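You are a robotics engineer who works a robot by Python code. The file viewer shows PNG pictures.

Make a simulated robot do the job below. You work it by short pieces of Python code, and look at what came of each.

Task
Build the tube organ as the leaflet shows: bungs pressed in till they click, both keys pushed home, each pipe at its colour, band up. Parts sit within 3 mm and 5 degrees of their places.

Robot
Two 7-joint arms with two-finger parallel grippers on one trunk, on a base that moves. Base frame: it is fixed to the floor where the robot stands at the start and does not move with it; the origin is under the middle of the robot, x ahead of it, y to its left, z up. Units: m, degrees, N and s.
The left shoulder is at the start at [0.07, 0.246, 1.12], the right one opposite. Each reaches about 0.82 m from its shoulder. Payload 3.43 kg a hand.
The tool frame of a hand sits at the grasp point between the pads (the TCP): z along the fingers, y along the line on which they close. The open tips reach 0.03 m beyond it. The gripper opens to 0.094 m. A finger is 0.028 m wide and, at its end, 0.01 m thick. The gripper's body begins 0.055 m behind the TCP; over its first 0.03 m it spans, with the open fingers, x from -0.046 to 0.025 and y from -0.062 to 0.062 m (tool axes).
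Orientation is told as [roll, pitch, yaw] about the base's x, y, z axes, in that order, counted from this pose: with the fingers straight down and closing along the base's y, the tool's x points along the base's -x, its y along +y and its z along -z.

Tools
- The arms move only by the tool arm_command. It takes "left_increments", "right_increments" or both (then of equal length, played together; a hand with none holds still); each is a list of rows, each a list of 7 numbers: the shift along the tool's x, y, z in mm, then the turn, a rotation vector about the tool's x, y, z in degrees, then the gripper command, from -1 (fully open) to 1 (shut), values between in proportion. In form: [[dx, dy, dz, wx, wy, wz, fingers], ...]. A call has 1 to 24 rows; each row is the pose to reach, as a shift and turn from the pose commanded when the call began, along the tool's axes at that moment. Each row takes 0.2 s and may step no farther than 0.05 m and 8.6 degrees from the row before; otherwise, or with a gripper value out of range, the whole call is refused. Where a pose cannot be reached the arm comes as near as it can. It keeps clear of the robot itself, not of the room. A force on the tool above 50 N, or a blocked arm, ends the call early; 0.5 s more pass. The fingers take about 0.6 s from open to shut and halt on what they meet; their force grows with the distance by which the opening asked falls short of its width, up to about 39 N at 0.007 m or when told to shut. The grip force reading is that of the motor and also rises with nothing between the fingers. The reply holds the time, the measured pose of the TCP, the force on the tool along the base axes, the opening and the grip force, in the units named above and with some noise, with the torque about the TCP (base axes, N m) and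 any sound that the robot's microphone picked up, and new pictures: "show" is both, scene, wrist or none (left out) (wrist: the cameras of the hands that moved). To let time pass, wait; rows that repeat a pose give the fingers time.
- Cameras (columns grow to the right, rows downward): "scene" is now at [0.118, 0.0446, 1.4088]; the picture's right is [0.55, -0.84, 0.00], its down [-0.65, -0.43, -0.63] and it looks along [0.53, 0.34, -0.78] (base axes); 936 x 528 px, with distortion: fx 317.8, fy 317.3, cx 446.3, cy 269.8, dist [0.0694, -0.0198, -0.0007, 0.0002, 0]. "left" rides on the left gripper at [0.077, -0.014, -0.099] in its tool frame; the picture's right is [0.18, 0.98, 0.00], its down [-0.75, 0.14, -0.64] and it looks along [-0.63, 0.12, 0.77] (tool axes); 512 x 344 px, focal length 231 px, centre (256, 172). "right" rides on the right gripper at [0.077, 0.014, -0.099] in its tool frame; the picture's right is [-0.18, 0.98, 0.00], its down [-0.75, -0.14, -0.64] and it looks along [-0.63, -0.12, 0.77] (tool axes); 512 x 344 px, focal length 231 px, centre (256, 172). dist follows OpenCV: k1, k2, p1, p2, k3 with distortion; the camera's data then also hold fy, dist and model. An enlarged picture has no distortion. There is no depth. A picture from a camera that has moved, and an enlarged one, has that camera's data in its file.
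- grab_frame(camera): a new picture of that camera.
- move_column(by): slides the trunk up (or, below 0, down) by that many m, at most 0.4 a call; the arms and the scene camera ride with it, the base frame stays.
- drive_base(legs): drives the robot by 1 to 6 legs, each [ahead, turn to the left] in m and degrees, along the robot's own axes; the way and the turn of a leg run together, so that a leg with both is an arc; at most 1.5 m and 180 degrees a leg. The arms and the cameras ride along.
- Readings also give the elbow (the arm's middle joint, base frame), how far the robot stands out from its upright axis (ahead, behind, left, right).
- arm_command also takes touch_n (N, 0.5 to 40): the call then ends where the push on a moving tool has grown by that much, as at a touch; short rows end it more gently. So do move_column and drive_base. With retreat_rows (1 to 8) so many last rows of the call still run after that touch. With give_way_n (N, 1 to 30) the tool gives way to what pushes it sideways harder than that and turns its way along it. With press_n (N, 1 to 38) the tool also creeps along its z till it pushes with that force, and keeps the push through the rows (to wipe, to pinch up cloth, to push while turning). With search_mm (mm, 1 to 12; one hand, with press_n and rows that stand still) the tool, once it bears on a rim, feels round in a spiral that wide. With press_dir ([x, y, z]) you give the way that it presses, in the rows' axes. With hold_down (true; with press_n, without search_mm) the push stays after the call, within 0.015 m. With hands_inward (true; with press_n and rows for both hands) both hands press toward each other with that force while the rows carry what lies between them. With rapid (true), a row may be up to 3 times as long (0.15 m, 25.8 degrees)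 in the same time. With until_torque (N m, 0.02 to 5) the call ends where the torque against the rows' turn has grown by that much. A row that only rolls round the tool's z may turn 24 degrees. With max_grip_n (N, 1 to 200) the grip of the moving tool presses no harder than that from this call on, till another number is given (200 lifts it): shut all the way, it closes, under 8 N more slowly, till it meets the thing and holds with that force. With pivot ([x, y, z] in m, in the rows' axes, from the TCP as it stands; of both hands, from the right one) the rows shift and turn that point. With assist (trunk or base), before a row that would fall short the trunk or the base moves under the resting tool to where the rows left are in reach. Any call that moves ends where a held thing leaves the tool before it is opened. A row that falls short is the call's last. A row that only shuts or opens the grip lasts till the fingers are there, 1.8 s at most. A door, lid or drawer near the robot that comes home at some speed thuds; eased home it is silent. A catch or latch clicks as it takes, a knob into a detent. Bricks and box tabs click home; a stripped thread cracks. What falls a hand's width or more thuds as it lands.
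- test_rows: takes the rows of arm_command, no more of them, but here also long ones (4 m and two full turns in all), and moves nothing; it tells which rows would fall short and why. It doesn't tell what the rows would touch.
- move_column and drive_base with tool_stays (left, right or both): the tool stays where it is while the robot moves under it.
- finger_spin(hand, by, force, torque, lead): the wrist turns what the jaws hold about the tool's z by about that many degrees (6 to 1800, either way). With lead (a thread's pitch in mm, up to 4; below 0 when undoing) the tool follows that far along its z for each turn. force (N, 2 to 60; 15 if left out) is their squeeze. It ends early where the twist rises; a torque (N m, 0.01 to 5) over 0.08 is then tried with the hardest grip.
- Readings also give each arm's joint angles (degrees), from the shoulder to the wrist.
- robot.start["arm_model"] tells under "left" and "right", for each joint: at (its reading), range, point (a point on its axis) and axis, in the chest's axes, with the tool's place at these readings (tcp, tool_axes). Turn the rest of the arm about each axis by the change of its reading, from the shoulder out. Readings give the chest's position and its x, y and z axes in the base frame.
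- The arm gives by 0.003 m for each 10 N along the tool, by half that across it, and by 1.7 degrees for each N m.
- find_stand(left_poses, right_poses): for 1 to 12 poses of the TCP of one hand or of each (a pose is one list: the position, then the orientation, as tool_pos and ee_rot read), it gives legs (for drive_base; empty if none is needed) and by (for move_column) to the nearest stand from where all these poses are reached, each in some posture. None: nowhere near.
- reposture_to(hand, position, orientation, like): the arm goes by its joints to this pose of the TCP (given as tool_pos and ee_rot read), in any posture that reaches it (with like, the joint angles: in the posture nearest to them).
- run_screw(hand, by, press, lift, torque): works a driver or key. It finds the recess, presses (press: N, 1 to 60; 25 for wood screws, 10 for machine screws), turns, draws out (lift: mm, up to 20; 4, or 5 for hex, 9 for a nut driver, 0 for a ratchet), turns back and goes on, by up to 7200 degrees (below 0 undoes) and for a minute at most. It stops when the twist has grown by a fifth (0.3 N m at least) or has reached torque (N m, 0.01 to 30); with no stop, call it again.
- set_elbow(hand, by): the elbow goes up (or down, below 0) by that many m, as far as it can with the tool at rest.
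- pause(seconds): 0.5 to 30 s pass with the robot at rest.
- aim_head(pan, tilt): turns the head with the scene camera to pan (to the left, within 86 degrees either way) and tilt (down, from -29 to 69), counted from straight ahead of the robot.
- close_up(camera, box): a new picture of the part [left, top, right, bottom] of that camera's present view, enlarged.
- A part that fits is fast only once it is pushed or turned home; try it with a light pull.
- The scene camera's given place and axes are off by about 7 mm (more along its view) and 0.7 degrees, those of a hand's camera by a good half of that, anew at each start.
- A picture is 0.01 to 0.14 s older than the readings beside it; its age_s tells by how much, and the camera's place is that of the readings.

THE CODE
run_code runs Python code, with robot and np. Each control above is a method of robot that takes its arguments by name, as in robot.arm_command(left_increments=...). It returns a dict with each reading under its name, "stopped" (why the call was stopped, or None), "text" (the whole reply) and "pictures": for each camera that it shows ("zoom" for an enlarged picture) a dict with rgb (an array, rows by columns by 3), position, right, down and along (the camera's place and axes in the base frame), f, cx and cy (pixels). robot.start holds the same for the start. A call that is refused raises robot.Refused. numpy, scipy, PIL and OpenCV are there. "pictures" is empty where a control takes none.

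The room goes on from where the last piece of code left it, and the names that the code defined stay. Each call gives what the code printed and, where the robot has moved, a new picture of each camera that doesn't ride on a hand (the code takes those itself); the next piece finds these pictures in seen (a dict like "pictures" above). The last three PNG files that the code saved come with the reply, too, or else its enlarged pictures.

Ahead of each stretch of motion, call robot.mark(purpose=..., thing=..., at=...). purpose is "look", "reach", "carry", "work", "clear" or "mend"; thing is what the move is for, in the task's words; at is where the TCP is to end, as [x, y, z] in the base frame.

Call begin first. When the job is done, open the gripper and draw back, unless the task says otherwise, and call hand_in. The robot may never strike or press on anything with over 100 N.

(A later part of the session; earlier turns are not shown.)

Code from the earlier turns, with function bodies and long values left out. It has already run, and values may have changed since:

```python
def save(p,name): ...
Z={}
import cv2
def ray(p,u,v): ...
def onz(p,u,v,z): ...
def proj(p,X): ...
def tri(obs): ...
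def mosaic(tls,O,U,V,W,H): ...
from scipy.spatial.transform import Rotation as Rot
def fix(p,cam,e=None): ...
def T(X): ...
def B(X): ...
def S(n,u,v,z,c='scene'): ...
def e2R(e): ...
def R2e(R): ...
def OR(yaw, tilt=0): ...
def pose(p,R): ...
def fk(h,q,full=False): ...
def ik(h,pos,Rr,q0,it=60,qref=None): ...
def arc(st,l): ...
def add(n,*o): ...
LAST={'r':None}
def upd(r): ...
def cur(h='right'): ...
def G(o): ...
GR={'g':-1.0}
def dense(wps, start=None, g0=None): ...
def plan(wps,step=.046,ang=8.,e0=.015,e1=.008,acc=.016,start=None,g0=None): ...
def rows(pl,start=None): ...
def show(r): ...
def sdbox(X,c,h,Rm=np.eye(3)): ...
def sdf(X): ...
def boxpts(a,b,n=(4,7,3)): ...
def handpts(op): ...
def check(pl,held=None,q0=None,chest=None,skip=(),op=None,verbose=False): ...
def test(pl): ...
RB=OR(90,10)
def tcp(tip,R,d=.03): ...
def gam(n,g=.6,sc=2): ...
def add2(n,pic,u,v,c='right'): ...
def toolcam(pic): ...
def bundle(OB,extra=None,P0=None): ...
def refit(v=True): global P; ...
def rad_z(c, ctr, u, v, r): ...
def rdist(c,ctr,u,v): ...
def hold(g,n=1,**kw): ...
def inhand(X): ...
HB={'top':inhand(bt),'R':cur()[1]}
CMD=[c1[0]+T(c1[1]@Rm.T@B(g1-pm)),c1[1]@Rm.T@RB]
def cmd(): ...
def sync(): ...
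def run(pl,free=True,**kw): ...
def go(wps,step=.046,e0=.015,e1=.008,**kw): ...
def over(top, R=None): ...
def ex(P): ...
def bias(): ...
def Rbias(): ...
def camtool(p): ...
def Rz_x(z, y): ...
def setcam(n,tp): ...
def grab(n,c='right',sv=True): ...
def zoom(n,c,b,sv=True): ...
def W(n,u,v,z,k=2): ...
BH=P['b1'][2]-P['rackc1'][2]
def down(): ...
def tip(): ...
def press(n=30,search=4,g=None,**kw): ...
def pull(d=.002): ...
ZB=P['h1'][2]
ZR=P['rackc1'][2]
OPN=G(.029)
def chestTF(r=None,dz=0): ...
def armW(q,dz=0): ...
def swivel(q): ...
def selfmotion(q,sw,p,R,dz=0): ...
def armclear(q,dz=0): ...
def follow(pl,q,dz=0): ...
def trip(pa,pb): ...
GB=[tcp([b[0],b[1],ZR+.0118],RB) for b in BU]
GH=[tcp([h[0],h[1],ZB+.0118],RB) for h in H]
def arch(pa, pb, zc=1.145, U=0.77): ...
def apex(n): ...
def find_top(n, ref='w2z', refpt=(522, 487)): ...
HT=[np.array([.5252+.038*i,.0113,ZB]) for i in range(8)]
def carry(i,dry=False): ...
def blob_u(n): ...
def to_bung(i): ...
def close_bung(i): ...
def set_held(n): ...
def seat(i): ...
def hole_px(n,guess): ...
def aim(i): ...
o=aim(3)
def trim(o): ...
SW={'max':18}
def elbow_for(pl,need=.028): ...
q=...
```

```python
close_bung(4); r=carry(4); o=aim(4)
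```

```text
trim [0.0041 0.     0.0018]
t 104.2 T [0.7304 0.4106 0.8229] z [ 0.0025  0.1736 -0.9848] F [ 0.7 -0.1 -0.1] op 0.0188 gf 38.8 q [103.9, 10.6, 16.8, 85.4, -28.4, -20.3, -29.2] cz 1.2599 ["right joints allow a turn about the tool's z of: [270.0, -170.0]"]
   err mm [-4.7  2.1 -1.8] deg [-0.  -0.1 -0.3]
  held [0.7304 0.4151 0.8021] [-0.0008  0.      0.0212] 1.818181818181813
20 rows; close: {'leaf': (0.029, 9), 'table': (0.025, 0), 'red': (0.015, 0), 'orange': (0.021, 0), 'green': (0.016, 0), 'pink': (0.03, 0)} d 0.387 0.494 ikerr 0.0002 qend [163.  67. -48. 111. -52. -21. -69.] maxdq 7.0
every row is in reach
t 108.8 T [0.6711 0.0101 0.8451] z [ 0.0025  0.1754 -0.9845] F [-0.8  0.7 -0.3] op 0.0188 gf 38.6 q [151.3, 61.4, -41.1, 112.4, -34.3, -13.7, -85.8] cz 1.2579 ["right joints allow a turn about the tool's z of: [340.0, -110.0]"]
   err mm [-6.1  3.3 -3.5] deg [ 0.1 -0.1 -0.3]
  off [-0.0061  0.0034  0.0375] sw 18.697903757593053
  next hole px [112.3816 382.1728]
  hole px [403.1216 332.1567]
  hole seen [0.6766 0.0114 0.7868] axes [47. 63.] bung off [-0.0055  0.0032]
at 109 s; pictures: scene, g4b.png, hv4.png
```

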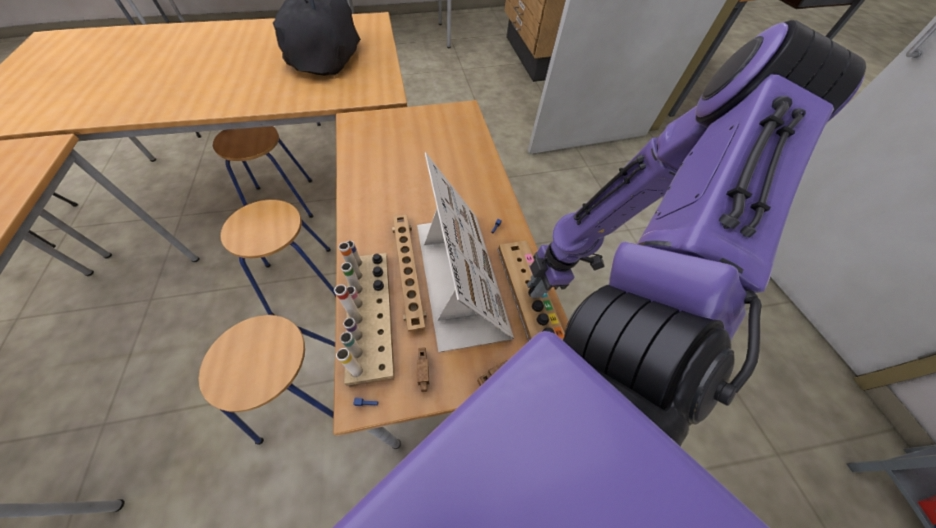

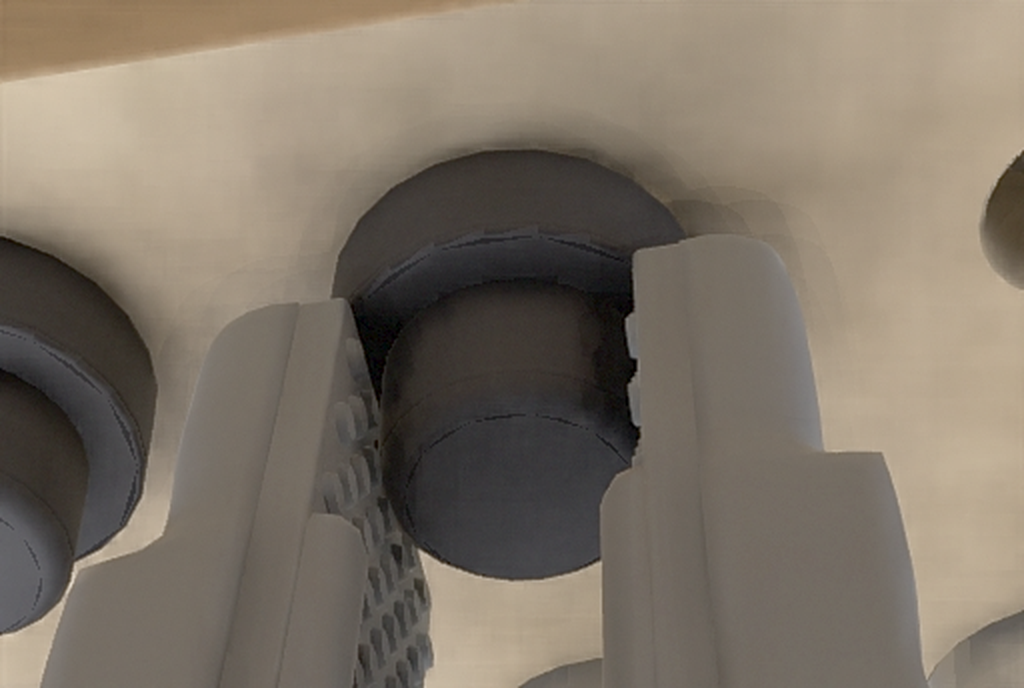

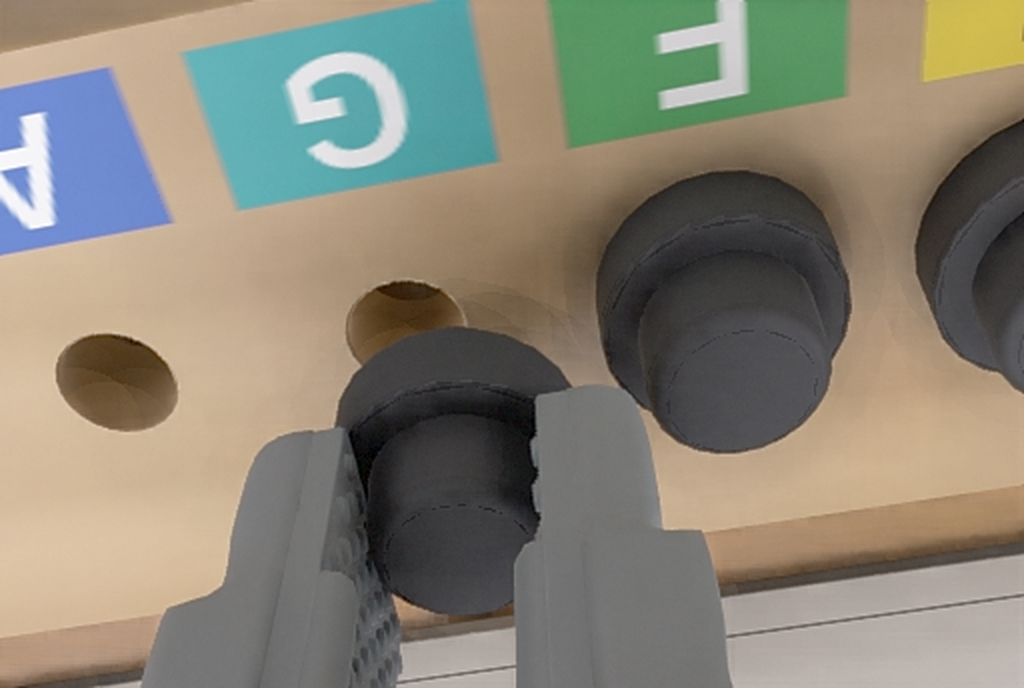

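```python
def run(pl,**kw):
    while pl:
        n=len(pl) if len(pl)<=24 else int(np.ceil(len(pl)/np.ceil(len(pl)/24)))
        ch,pl=pl[:n],pl[n:]
        r=upd(robot.arm_command(right_increments=rows(ch,cmd()),**kw)); GR['g']=ch[-1][2]; show(r)
        CMD[0],CMD[1]=ch[-1][0].copy(),ch[-1][1].copy()
        e=cur()[0]-CMD[0]; ea=np.degrees(T(Rot.from_matrix(cur()[1]@CMD[1].T).as_rotvec())); print('   err mm',(e*1000).round(1),'deg',ea.round(1))
        if r['stopped'] or 'press_n' in kw or 'give_way_n' in kw: sync()
        if r['stopped']: break
    return r
def trim(o,dz=None):
    if np.linalg.norm(o)>.0018:
        dz=np.clip(ZB+BH+.017-tip()[2],-.004,0); t0=tip()
        run([(CMD[0]+[-o[0]*.9,-o[1]*.9,dz],CMD[1],1.0)]*2); o=o+(tip()-t0)[:2]; print('  trimmed, left',o)
    return o
o=trim(o)
if np.linalg.norm(o)<.003: r=seat(4)
```

```text
t 109.4 T [0.6764 0.009  0.8457] z [ 0.0008  0.1754 -0.9845] F [-0.1 -0.2 -0.6] op 0.0188 gf 39.3 q [151.7, 61.8, -41.0, 111.4, -33.8, -15.0, -85.8] cz 1.2578 ["right joints allow a turn about the tool's z of: [340.0, -110.0]"]
   err mm [0.3 1.8 0.6] deg [0.  0.1 0. ]
  trimmed, left [-0.0002  0.0021]
t 114.7 T [0.6777 0.0091 0.829 ] z [ 0.0019  0.1754 -0.9845] F [-3.1  0.9  4.8] op 0.0188 gf 39.2 q [146.2, 64.4, -36.5, 108.5, -35.7, -14.3, -85.0] cz 1.2574 ["right joints allow a turn about the tool's z of: [340.0, -110.0]", 'the right tool went since the first touch: [0.0003, -0.0001, -0.0061]', 'heard: snap', 'stopped in row 2 (right hand): it sank and bears again, or is held from two sides; the commanded pose is now the measured one']
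  stopped: stopped in row 2 (right hand): it sank and bears again, or is held from two sides; the commanded pose is now the measured one
  seated at [0.0005 0.0024 0.0214]
t 115.3 T [0.6777 0.0091 0.829 ] z [ 0.0019  0.1754 -0.9845] F [-2.9  2.7 -3.1] op 0.0188 gf 38.5 q [146.4, 64.4, -36.8, 108.6, -35.6, -14.2, -85.1] cz 1.2579 ["right joints allow a turn about the tool's z of: [340.0, -110.0]"]
   err mm [ 0.  0. -3.] deg [0. 0. 0.]
  pull: rose 0.0 mm, mean F [-3.73, 2.23, -1.0]
at 115 s; pictures: scene
```

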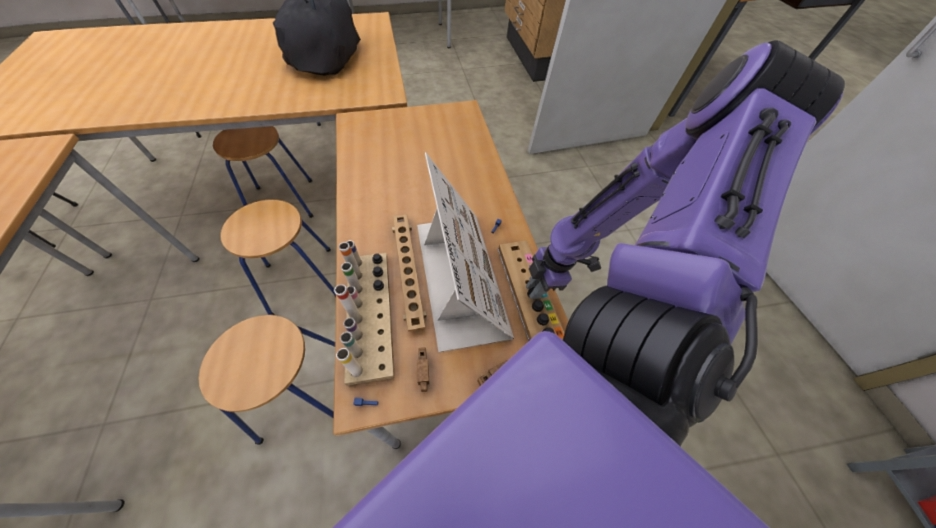

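```python
def relax():
    F=T(LAST['r'].get('right_mean force',LAST['r']['right_force'])); CMD[0][:2]=cur()[0][:2]-F[:2]*.0004
def to_bung(i):
    relax(); g=GB[i]; p0,Rc=cmd(); hz=.04; O2=G(.034)
    A_=arch(p0,g); w=[(p0+[0,0,.04],Rc,None,.02)]+[(x,RB,O2,.08) for x in A_]+[(g+[0,0,.1],RB,None,.04),(g+[0,0,hz],RB,None)]
    pl=[(p0,Rc,OPN)]*2+plan(w,start=(p0,Rc),e0=.012,e1=.012,g0=OPN); check(pl); tx=test(pl); assert 'every row' in tx,tx
    assert min(armclear(q) for q in follow(pl,LAST['r']['right_joint angles']))>.035
    robot.mark(purpose='reach',thing=f'bung {i+1}',at=list(B(g)))
    r=run(pl); assert not r['stopped']
    elbow_for(plan([(g,RB,None)],start=cur()))
    r=run(plan([(g+[0,0,.001]-bias()*.6,RB,None)],start=cmd(),e1=.005)); assert not r['stopped']
    print('  off',cur()[0]-g,'sw',swivel(r['right_joint angles']),'clear',armclear(np.array(r['right_joint angles'])))
    zoom(f'g{i}a','right',[190,90,310,170],False); gam(f'g{i}a'); print(blob_u(f'g{i}a'))
def close_bung(i):
    n=f'g{i}a'; x,top=blob_u(n); du=(260.5-x)*0.000155; dz=np.clip(GB[i][2]+.0003-cur()[0][2],-.003,.003); dv=np.clip((top-72)*.00017-dz*.7,-.004,.004)
    assert abs(du)<.006
    d=np.array([du,dv*.7,dz]); d[np.abs(d)<.0008]=0; print('  trim',d)
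    t=CMD[0]+d
    r=run(([(t,CMD[1],GR['g'])] if d.any() else [])+[(t,CMD[1],1.0)]*3); assert .017<r['right_opening']<.0205
    zoom(f'g{i}b','right',[190,90,310,170],False); gam(f'g{i}b'); set_held(f'g{i}b')
    CMD[0]=CMD[0]+bias()*.5
to_bung(5); close_bung(5); r=carry(5); o=aim(5)
```

```text
21 rows; close: {'leaf': (0.033, 18), 'red': (0.025, 20), 'orange': (0.016, 20), 'green': (0.033, 19), 'pink': (0.034, 20)} d 0.386 0.512 ikerr 0.0 qend [109.   8.  11.  82.  -4. -27. -48.] maxdq 7.0
t 120.9 T [0.7766 0.4067 0.8644] z [ 0.0039  0.1736 -0.9848] F [-0.5  0.3 -0.2] op 0.0338 gf 0.1 q [109.4, 8.6, 11.0, 81.8, -3.6, -27.5, -47.9] cz 1.258 ["right joints allow a turn about the tool's z of: [260.0, -160.0]"]
   err mm [ 2.  -0.9  1.9] deg [-0.  -0.2 -0.2]
t 122.0 T [0.7724 0.4082 0.8223] z [ 0.0036  0.1736 -0.9848] F [-0.7 -0.4  0.2] op 0.0338 gf 0.0 q [102.1, 7.8, 11.6, 76.2, -4.2, -25.6, -48.9] cz 1.2581 ["right joints allow a turn about the tool's z of: [260.0, -160.0]"]
   err mm [-1.   0.1  0. ] deg [-0.  -0.2 -0.1]
  off [-0.0022  0.0006 -0.0002] sw 14.726043586439118 clear 0.042581931515354485
(np.float64(245.0), np.int64(86))
  trim [0.0024 0.0014 0.    ]
t 123.0 T [0.7768 0.4087 0.8225] z [ 0.0039  0.1736 -0.9848] F [-0.9 -0.1  0.1] op 0.0187 gf 39.6 q [101.6, 7.9, 11.8, 75.2, -4.1, -26.2, -49.0] cz 1.258 ["right joints allow a turn about the tool's z of: [260.0, -160.0]"]
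   err mm [ 1.  -0.8  0.2] deg [-0.  -0.2 -0.2]
  held [0.7772 0.4148 0.8021] [-0.0024 -0.0003  0.0211] 11.272727272727266
19 rows; close: {'leaf': (0.027, 9), 'table': (0.023, 0), 'red': (0.025, 0), 'orange': (0.012, 0), 'green': (0.015, 0)} d 0.392 0.524 ikerr 0.0 qend [150.  64. -35. 104. -33. -23. -82.] maxdq 8.0
every row is in reach
t 127.4 T [0.7122 0.005  0.8469] z [ 0.0025  0.1719 -0.9851] F [0.4 0.4 0.1] op 0.0187 gf 39.1 q [148.6, 63.7, -35.0, 104.5, -31.4, -21.5, -84.6] cz 1.2577 ["right joints allow a turn about the tool's z of: [330.0, -110.0]"]
   err mm [-2.7 -0.3 -1.3] deg [-0.1 -0.1 -0.3]
  off [-0.0027 -0.0003  0.0397] sw 22.596167309337137
  next hole px [152.6483 403.0425]
  hole px [436.0918 355.0285]
  hole seen [0.7153 0.0132 0.7868] axes [45. 60.] bung off [-0.0028 -0.0022]
at 127 s; pictures: scene, g5a.png, g5b.png, hv5.png
```

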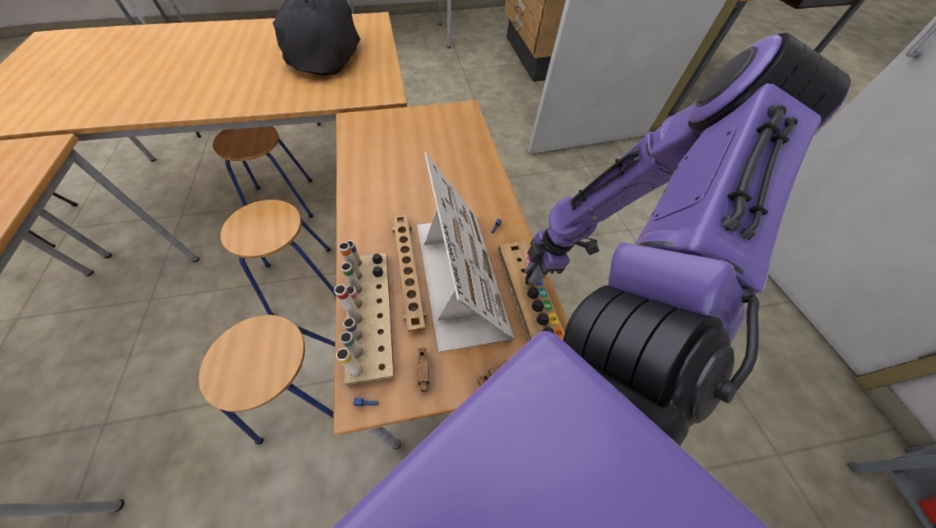

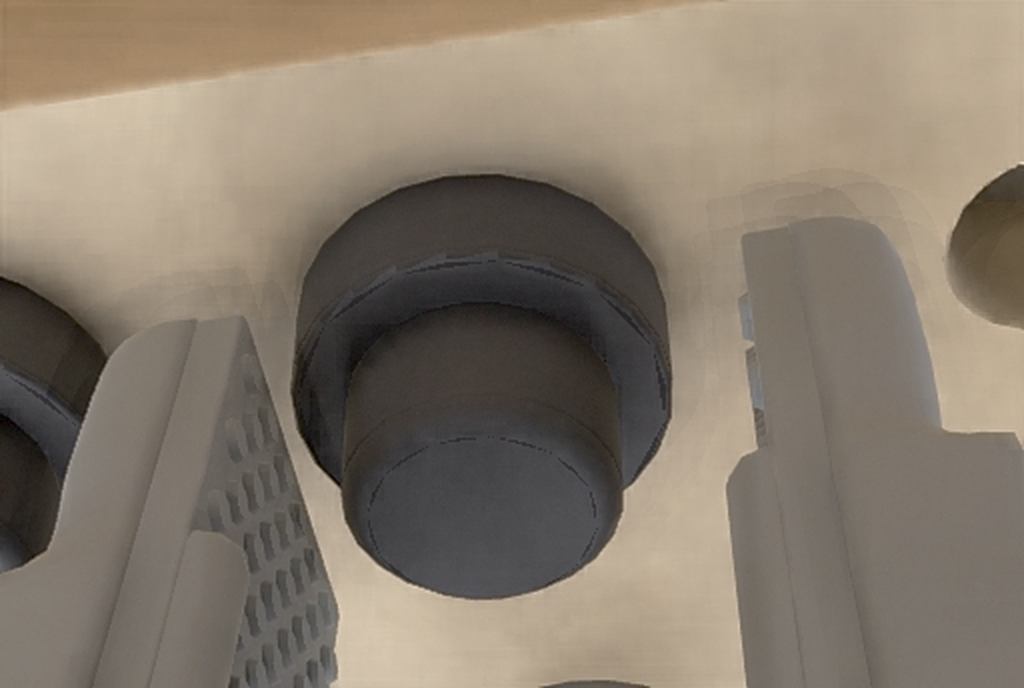

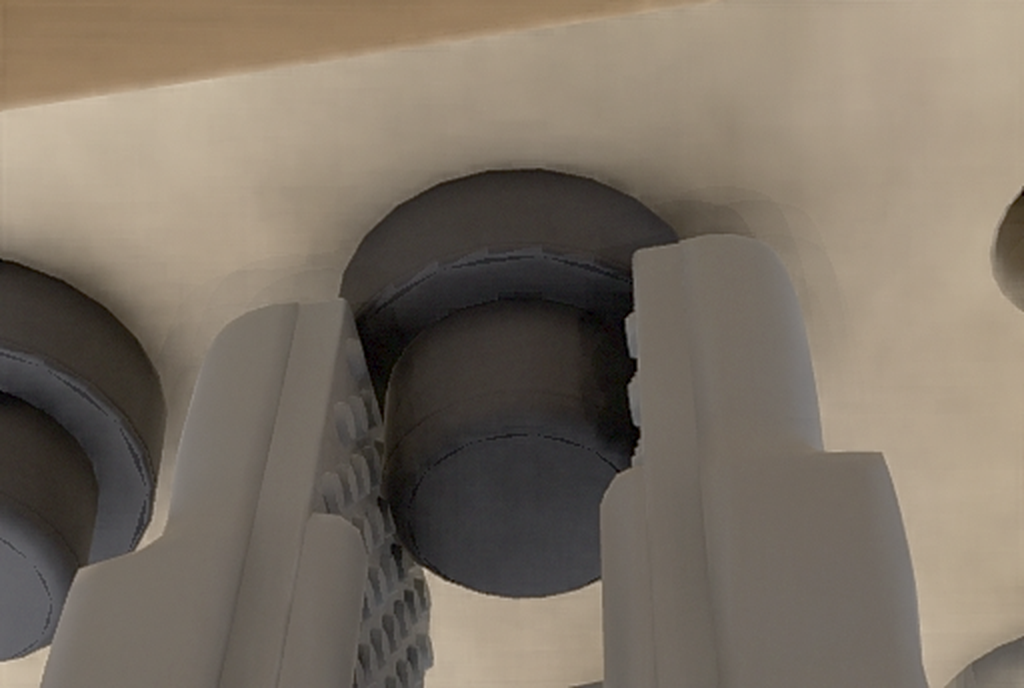

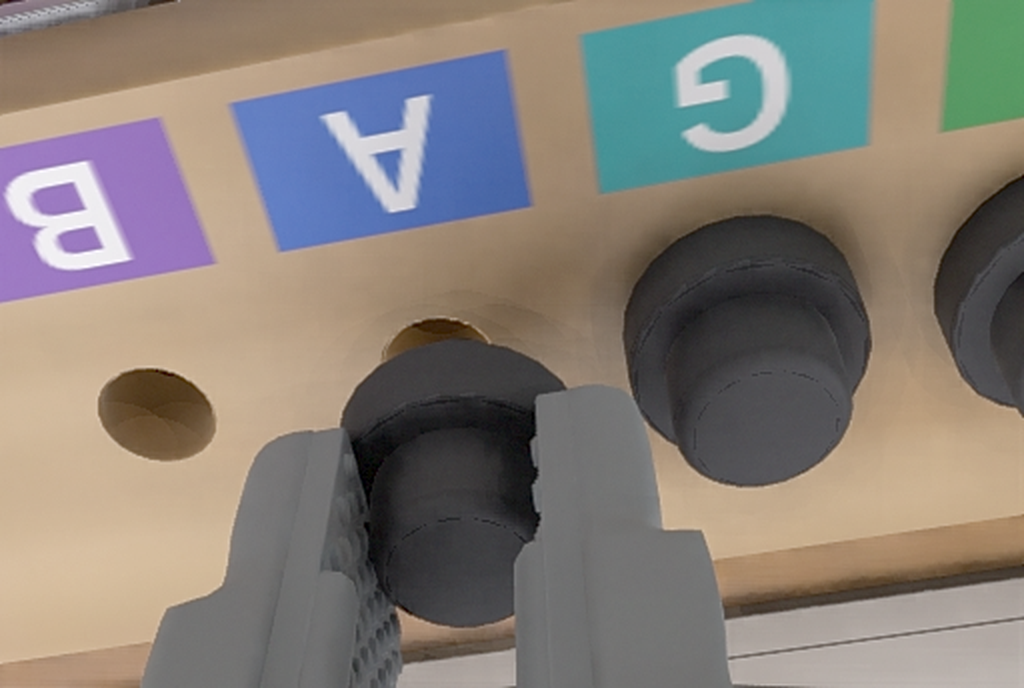

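```python
o=trim(o); assert np.linalg.norm(o)<.003
r=seat(5); to_bung(6); close_bung(6); r=carry(6); o=aim(6)
```

```text
t 128.0 T [0.7158 0.0057 0.8472] z [ 0.0025  0.1736 -0.9848] F [ 0.2 -0.8  0.4] op 0.0187 gf 38.8 q [147.8, 63.7, -33.9, 104.0, -31.3, -22.0, -84.1] cz 1.2577 ["right joints allow a turn about the tool's z of: [330.0, -110.0]"]
   err mm [-1.6 -1.5  0.7] deg [-0.  -0.1 -0.3]
  trimmed, left [ 0.0008 -0.0014]
t 133.7 T [0.7157 0.0061 0.8274] z [-0.0097  0.1754 -0.9844] F [-5.   3.7  4.9] op 0.0187 gf 37.9 q [141.7, 66.6, -28.3, 100.6, -32.9, -22.6, -83.2] cz 1.2574 ["right joints allow a turn about the tool's z of: [330.0, -110.0]", 'the right tool went since the first touch: [0.0006, 0.0, -0.0057]', 'heard: snap', 'stopped in row 2 (right hand): it sank and bears again, or is held from two sides; the commanded pose is now the measured one']
  stopped: stopped in row 2 (right hand): it sank and bears again, or is held from two sides; the commanded pose is now the measured one
  seated at [0.0006 0.0009 0.0202]
t 134.4 T [0.7155 0.0062 0.8274] z [-0.0068  0.1754 -0.9845] F [-4.4  1.1  0.3] op 0.0187 gf 38.5 q [141.6, 66.5, -28.4, 100.9, -33.1, -22.1, -83.3] cz 1.2576 ["right joints allow a turn about the tool's z of: [330.0, -110.0]"]
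   err mm [-0.2  0.  -3. ] deg [-0.  -0.2  0.2]
  pull: rose 0.0 mm, mean F [-5.12, 0.51, 0.52]
20 rows; close: {'leaf': (0.031, 17), 'table': (0.034, 0), 'orange': (0.017, 19), 'green': (0.034, 18), 'blue': (0.031, 18)} d 0.394 0.547 ikerr 0.0001 qend [104.  10.  12.  70.  -1. -36. -50.] maxdq 8.0
t 139.9 T [0.8177 0.4106 0.8638] z [ 0.0106  0.1702 -0.9854] F [ 0.3 -0.8 -0.8] op 0.0339 gf 0.0 q [105.0, 9.5, 11.7, 70.7, -0.9, -35.1, -49.0] cz 1.2581 ["right joints allow a turn about the tool's z of: [250.0, -160.0]"]
   err mm [-0.7  4.3  1.3] deg [-0.2 -0.6 -0.2]
t 140.8 T [0.8175 0.405  0.8233] z [ 0.0106  0.1685 -0.9856] F [ 0.1 -0.  -0.9] op 0.0339 gf 0.0 q [97.7, 9.6, 12.6, 64.7, -1.4, -33.8, -50.8] cz 1.2581 ["right joints allow a turn about the tool's z of: [250.0, -150.0]"]
   err mm [-1.3  1.3  0.6] deg [-0.3 -0.6 -0.1]
  off [-0.0009 -0.0013  0.0008] sw 15.377269923826738 clear 0.037190107985036996
(np.float64(254.5), np.int64(87))
  trim [0.0009 0.002  0.    ]
t 141.9 T [0.8173 0.4073 0.8242] z [ 0.0124  0.1685 -0.9856] F [ 0.4 -0.2 -0.5] op 0.0191 gf 38.6 q [97.7, 9.4, 12.6, 64.4, -1.3, -34.1, -50.6] cz 1.2581 ["right joints allow a turn about the tool's z of: [250.0, -150.0]"]
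   err mm [-2.5  1.5  1.5] deg [-0.3 -0.7 -0.2]
  held [0.818  0.4143 0.8021] [-0.0031 -0.0004  0.0229] 8.454545454545453
19 rows; close: {'leaf': (0.027, 9), 'table': (0.024, 0), 'orange': (0.014, 0), 'green': (0.017, 0), 'blue': (0.033, 0)} d 0.402 0.555 ikerr 0.0 qend [144.  66. -26.  97. -30. -29. -82.] maxdq 8.0
every row is in reach
t 146.2 T [0.7533 0.003  0.8514] z [ 0.0106  0.1685 -0.9856] F [ 0.8 -0.5 -1.1] op 0.0191 gf 38.7 q [143.9, 65.0, -27.2, 97.0, -28.9, -28.1, -83.3] cz 1.2568 ["right joints allow a turn about the tool's z of: [320.0, -110.0]"]
   err mm [ 0.8 -1.4  1.5] deg [-0.3 -0.6 -0.1]
  off [ 0.0008 -0.0014  0.0425] sw 25.754412299107507
  next hole px [189.3581 389.3021]
  hole px [466.8665 344.0822]
  hole seen [0.7536 0.0129 0.7868] axes [45. 59.] bung off [ 0.0004 -0.003 ]
at 146 s; pictures: scene, g6a.png, g6b.png, hv6.png
```

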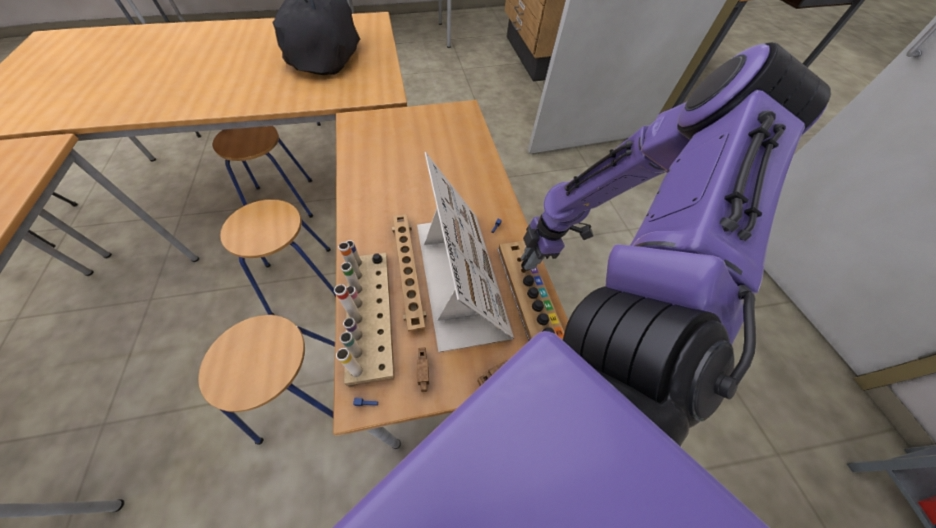

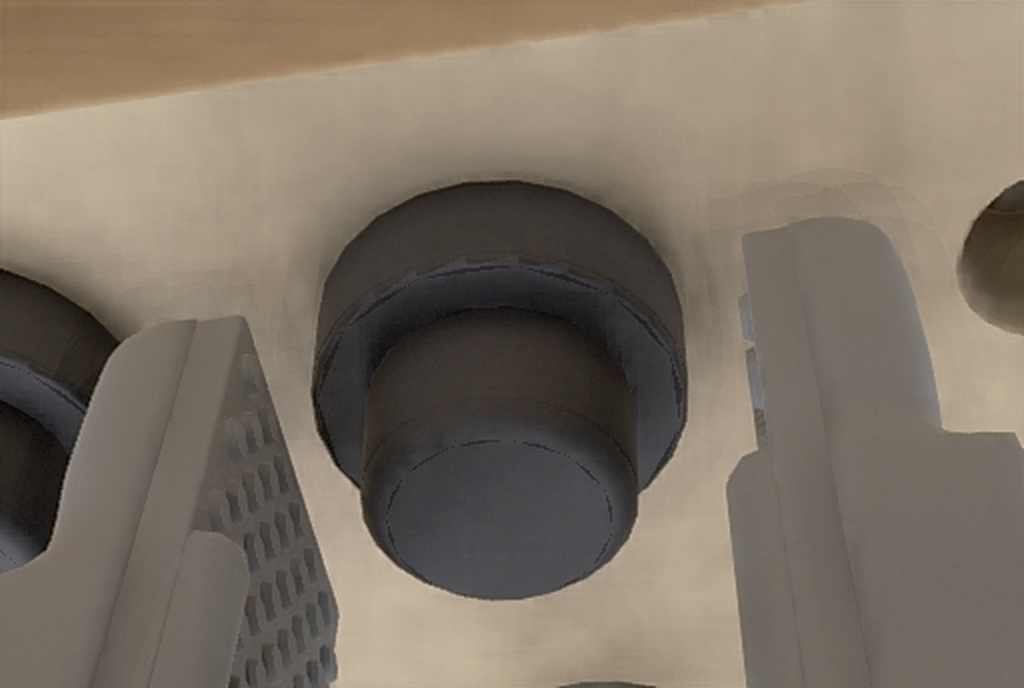

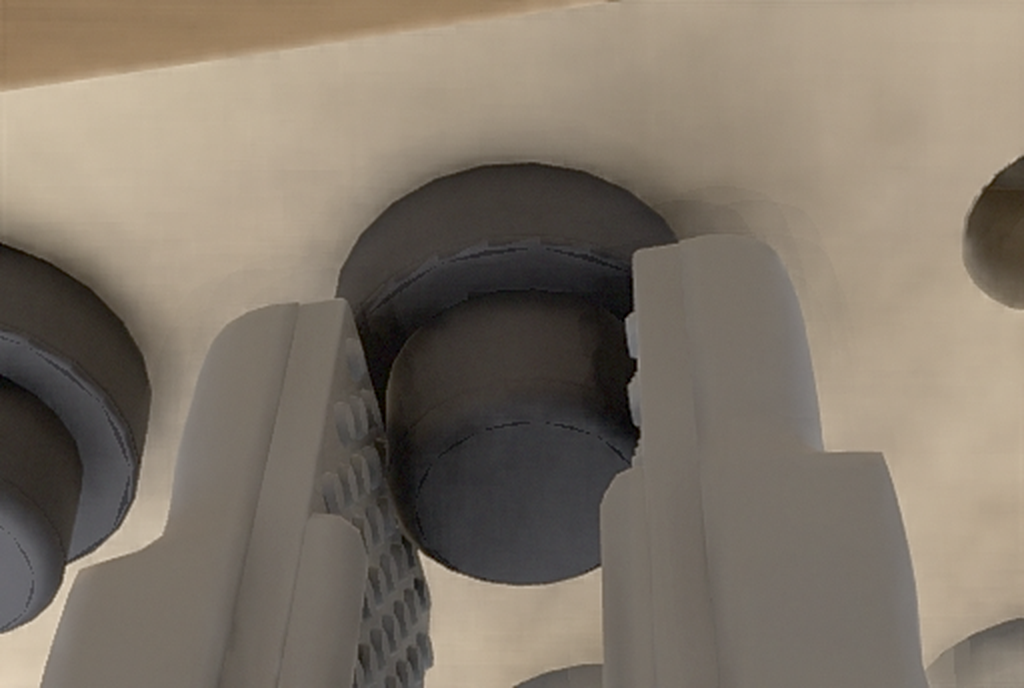

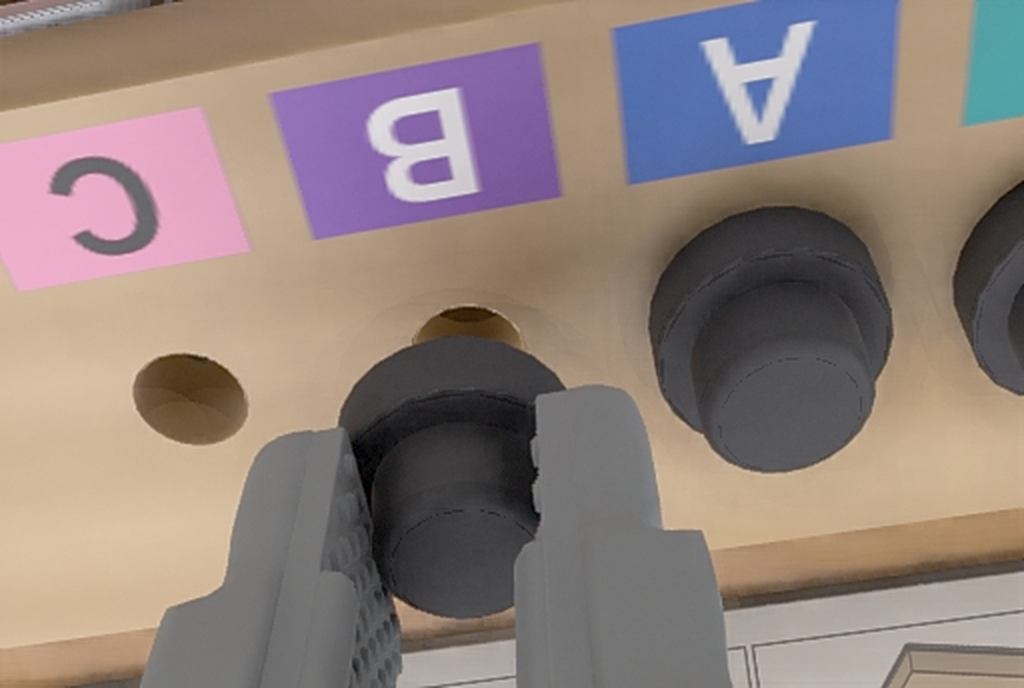

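```python
def seat(i):
    robot.mark(purpose='work',thing=f'press bung {i+1} in till it clicks',at=list(B(over(HT[i]+[0,0,BH]))))
    r=press(30,4); o=tip()-HT[i]; print('  seated at',o); assert 'snap' in r['text'] or 'click' in r['text']
    robot.mark(purpose='work',thing=f'light pull on bung {i+1}',at=list(B(cur()[0]+[0,0,.002])))
    z0=cur()[0][2]; r=pull(.0037); assert cur()[0][2]-z0<.001
    CMD[0][2]=cur()[0][2]-r['right_mean force'][2]*.0003
    return r
o=trim(o); assert np.linalg.norm(o)<.003
r=seat(6); to_bung(7); close_bung(7); r=carry(7)
grab('w8'); zoom('w8z','right',[20,50,290,230],False); gam('w8z')
```

```text
t 146.7 T [0.7533 0.0051 0.8468] z [ 0.0106  0.1685 -0.9856] F [ 0.7 -0.4 -0.4] op 0.0191 gf 39.5 q [142.5, 65.0, -25.9, 97.0, -29.4, -27.6, -82.8] cz 1.2568 ["right joints allow a turn about the tool's z of: [320.0, -110.0]"]
   err mm [ 1.1 -1.9  0.9] deg [-0.3 -0.6 -0.1]
  trimmed, left [ 0.0004 -0.0008]
t 157.8 T [0.7544 0.0063 0.8289] z [-0.0134  0.1769 -0.9841] F [-5.7  2.5  3.9] op 0.0189 gf 39.2 q [135.1, 68.2, -18.4, 92.6, -30.3, -30.3, -82.8] cz 1.2557 ["right joints allow a turn about the tool's z of: [320.0, -110.0]", 'the right tool went since the first touch: [0.0019, 0.0001, -0.0064]', 'heard: snap', 'stopped in row 2 (right hand): it sank and bears again, or is held from two sides; the commanded pose is now the measured one']
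  stopped: stopped in row 2 (right hand): it sank and bears again, or is held from two sides; the commanded pose is now the measured one
  seated at [0.0013 0.0022 0.0201]
t 158.5 T [0.7545 0.0064 0.829 ] z [-0.0152  0.1768 -0.9841] F [-3.2  0.6 -2.9] op 0.0189 gf 39.0 q [135.1, 67.9, -18.6, 92.9, -30.4, -30.0, -82.7] cz 1.2554 ["right joints allow a turn about the tool's z of: [320.0, -110.0]"]
   err mm [ 0.1  0.1 -3.6] deg [-0.   0.1  0. ]
  pull: rose 0.1 mm, mean F [-5.5, 0.75, -2.26]
20 rows; close: {'leaf': (0.03, 17), 'orange': (0.018, 19), 'blue': (0.032, 18)} d 0.425 0.582 ikerr 0.0001 qend [ 98.  12.  14.  55.   2. -46. -50.] maxdq 8.0
t 164.2 T [0.8666 0.406  0.8644] z [ 0.0042  0.1736 -0.9848] F [ 0.5 -1.1  0.2] op 0.0335 gf 0.0 q [97.7, 11.5, 14.0, 54.5, 2.5, -46.5, -50.3] cz 1.2568 ["right joints allow a turn about the tool's z of: [240.0, -140.0]"]
   err mm [4.4 1.  1.9] deg [-0.  -0.2 -0.3]
t 165.3 T [0.8628 0.405  0.8241] z [ 0.006   0.1719 -0.9851] F [-0.3 -0.2  0.5] op 0.0335 gf 0.0 q [90.1, 10.4, 15.0, 47.4, 2.8, -45.8, -51.6] cz 1.2568 ["right joints allow a turn about the tool's z of: [240.0, -140.0]"]
   err mm [3.1 0.5 1.8] deg [-0.1 -0.3 -0.3]
  off [ 0.0005 -0.0001  0.0016] sw 16.54246509297315 clear 0.030230462314755555
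(np.float64(261.5), np.int64(85))
  trim [ 0.      0.0022 -0.0013]
t 166.3 T [0.8617 0.4062 0.8227] z [ 0.0057  0.1719 -0.9851] F [ 0.7 -1.8  2.7] op 0.0189 gf 39.2 q [90.0, 10.3, 15.0, 47.3, 2.8, -45.8, -51.4] cz 1.2568 ["right joints allow a turn about the tool's z of: [240.0, -140.0]"]
   err mm [ 2.  -0.5  1.7] deg [-0.1 -0.3 -0.2]
  held [0.8623 0.4133 0.8021] [-0.0034 -0.0005  0.0215] 15.272727272727266
19 rows; close: {'leaf': (0.027, 9), 'table': (0.022, 0), 'orange': (0.014, 0), 'green': (0.024, 0), 'blue': (0.029, 0)} d 0.443 0.59 ikerr 0.0001 qend [133.  67. -14.  87. -26. -36. -82.] maxdq 8.0
every row is in reach
t 170.7 T [0.7906 0.0047 0.8484] z [ 0.006   0.1719 -0.9851] F [ 0.7  0.3 -0.6] op 0.0191 gf 38.9 q [133.8, 66.3, -15.0, 87.9, -25.8, -35.1, -82.2] cz 1.2568 ["right joints allow a turn about the tool's z of: [310.0, -110.0]"]
   err mm [-0.   0.4 -0. ] deg [-0.1 -0.3 -0.3]
  off [-0.      0.0004  0.041 ] sw 28.425025218650774
  hole px [456.6609 346.4833]
at 171 s; pictures: scene, hv7.png, w8.png, w8z.png
```

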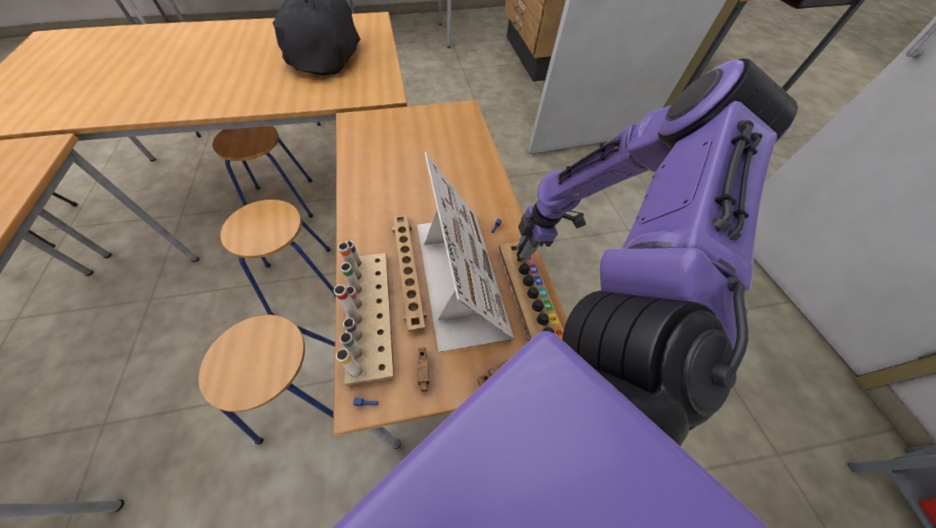

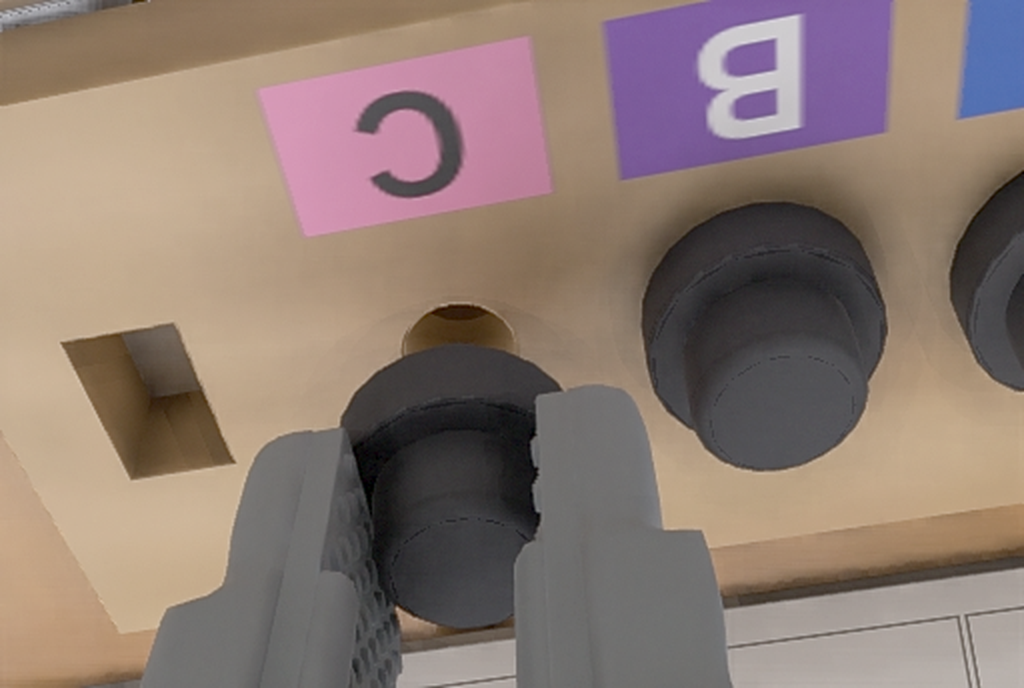

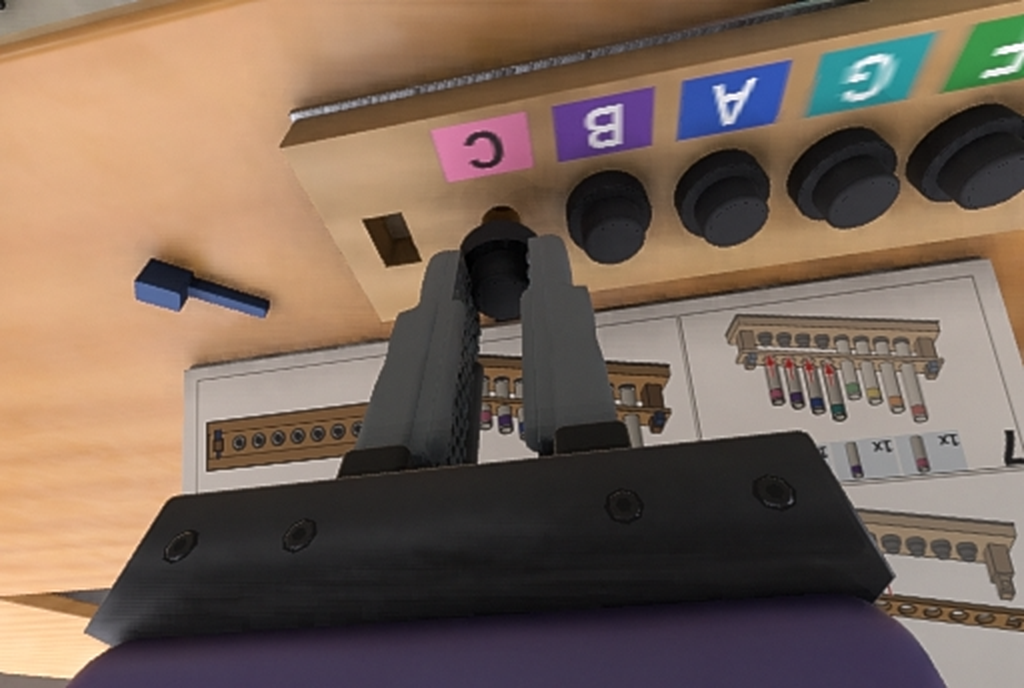

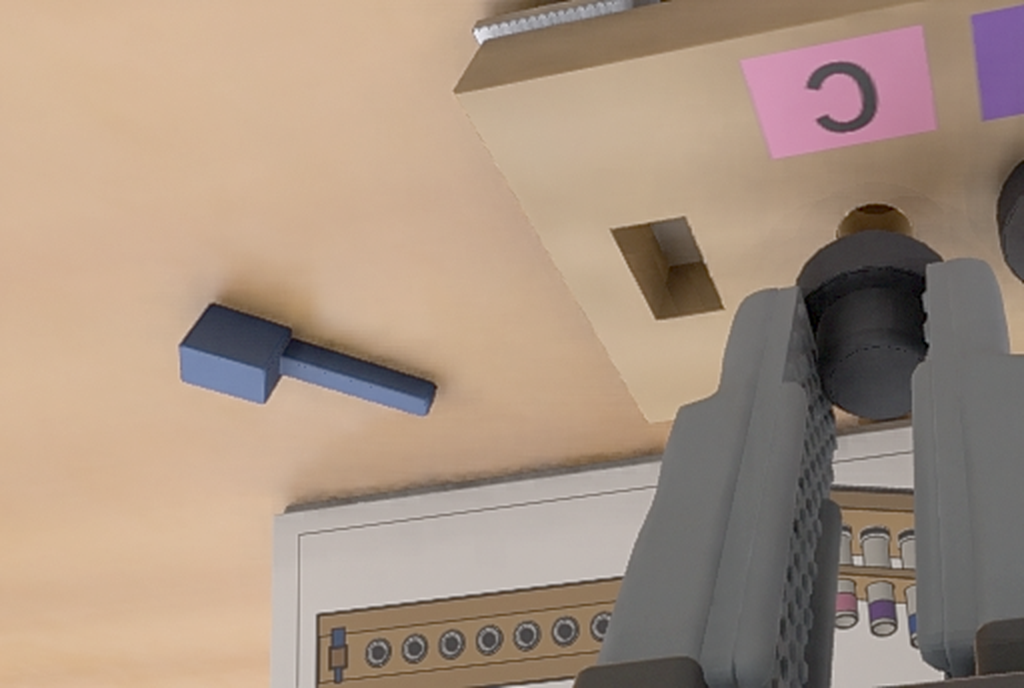

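```python
MF=[W('hv7',u,v,ZB) for u,v in[(61,342),(175,323),(235,463),(132,480)]]; print(MF,np.mean(MF,0),W('hv7',460,352,ZB),W('hv7',775,412,ZB+BH))
r=seat(7)
grab('w9',sv=False); zoom('w9z','right',[20,50,290,230],False); gam('w9z'); zoom('w9y','right',[170,50,350,170],False); gam('w9y')
zoom('sposts','scene',[400,330,520,410])
```

```text
[array([0.8403, 0.0008, 0.7868]), array([0.8252, 0.001 , 0.7868]), array([0.8252, 0.0241, 0.7868]), array([0.8403, 0.0241, 0.7868])] [0.8327 0.0125 0.7868] [0.7909 0.0122 0.7868] [0.7541 0.0127 0.8078]
t 178.2 T [0.7927 0.0052 0.8283] z [-0.0225  0.1908 -0.9814] F [-5.3  1.4  6.8] op 0.0191 gf 38.6 q [122.6, 68.8, -4.1, 82.4, -24.5, -38.1, -83.6] cz 1.2559 ["right joints allow a turn about the tool's z of: [310.0, -100.0]", 'the right tool went since the first touch: [0.0016, 0.002, -0.0122]', 'heard: snap', 'stopped in row 2 (right hand): it sank and bears again, or is held from two sides; the commanded pose is now the measured one']
  stopped: stopped in row 2 (right hand): it sank and bears again, or is held from two sides; the commanded pose is now the measured one
  seated at [0.0015 0.0013 0.0211]
t 179.1 T [0.7924 0.0052 0.8284] z [-0.0183  0.1907 -0.9815] F [-4.3  3.8  0.4] op 0.0191 gf 38.8 q [123.4, 68.9, -4.9, 82.9, -24.9, -37.4, -83.8] cz 1.258 ["right joints allow a turn about the tool's z of: [310.0, -100.0]"]
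   err mm [-0.3 -0.  -3.6] deg [ 0.  -0.3  0.2]
  pull: rose 0.1 mm, mean F [-5.03, 2.53, 0.05]
at 179 s; pictures: scene, w9z.png, w9y.png, sposts.png
```

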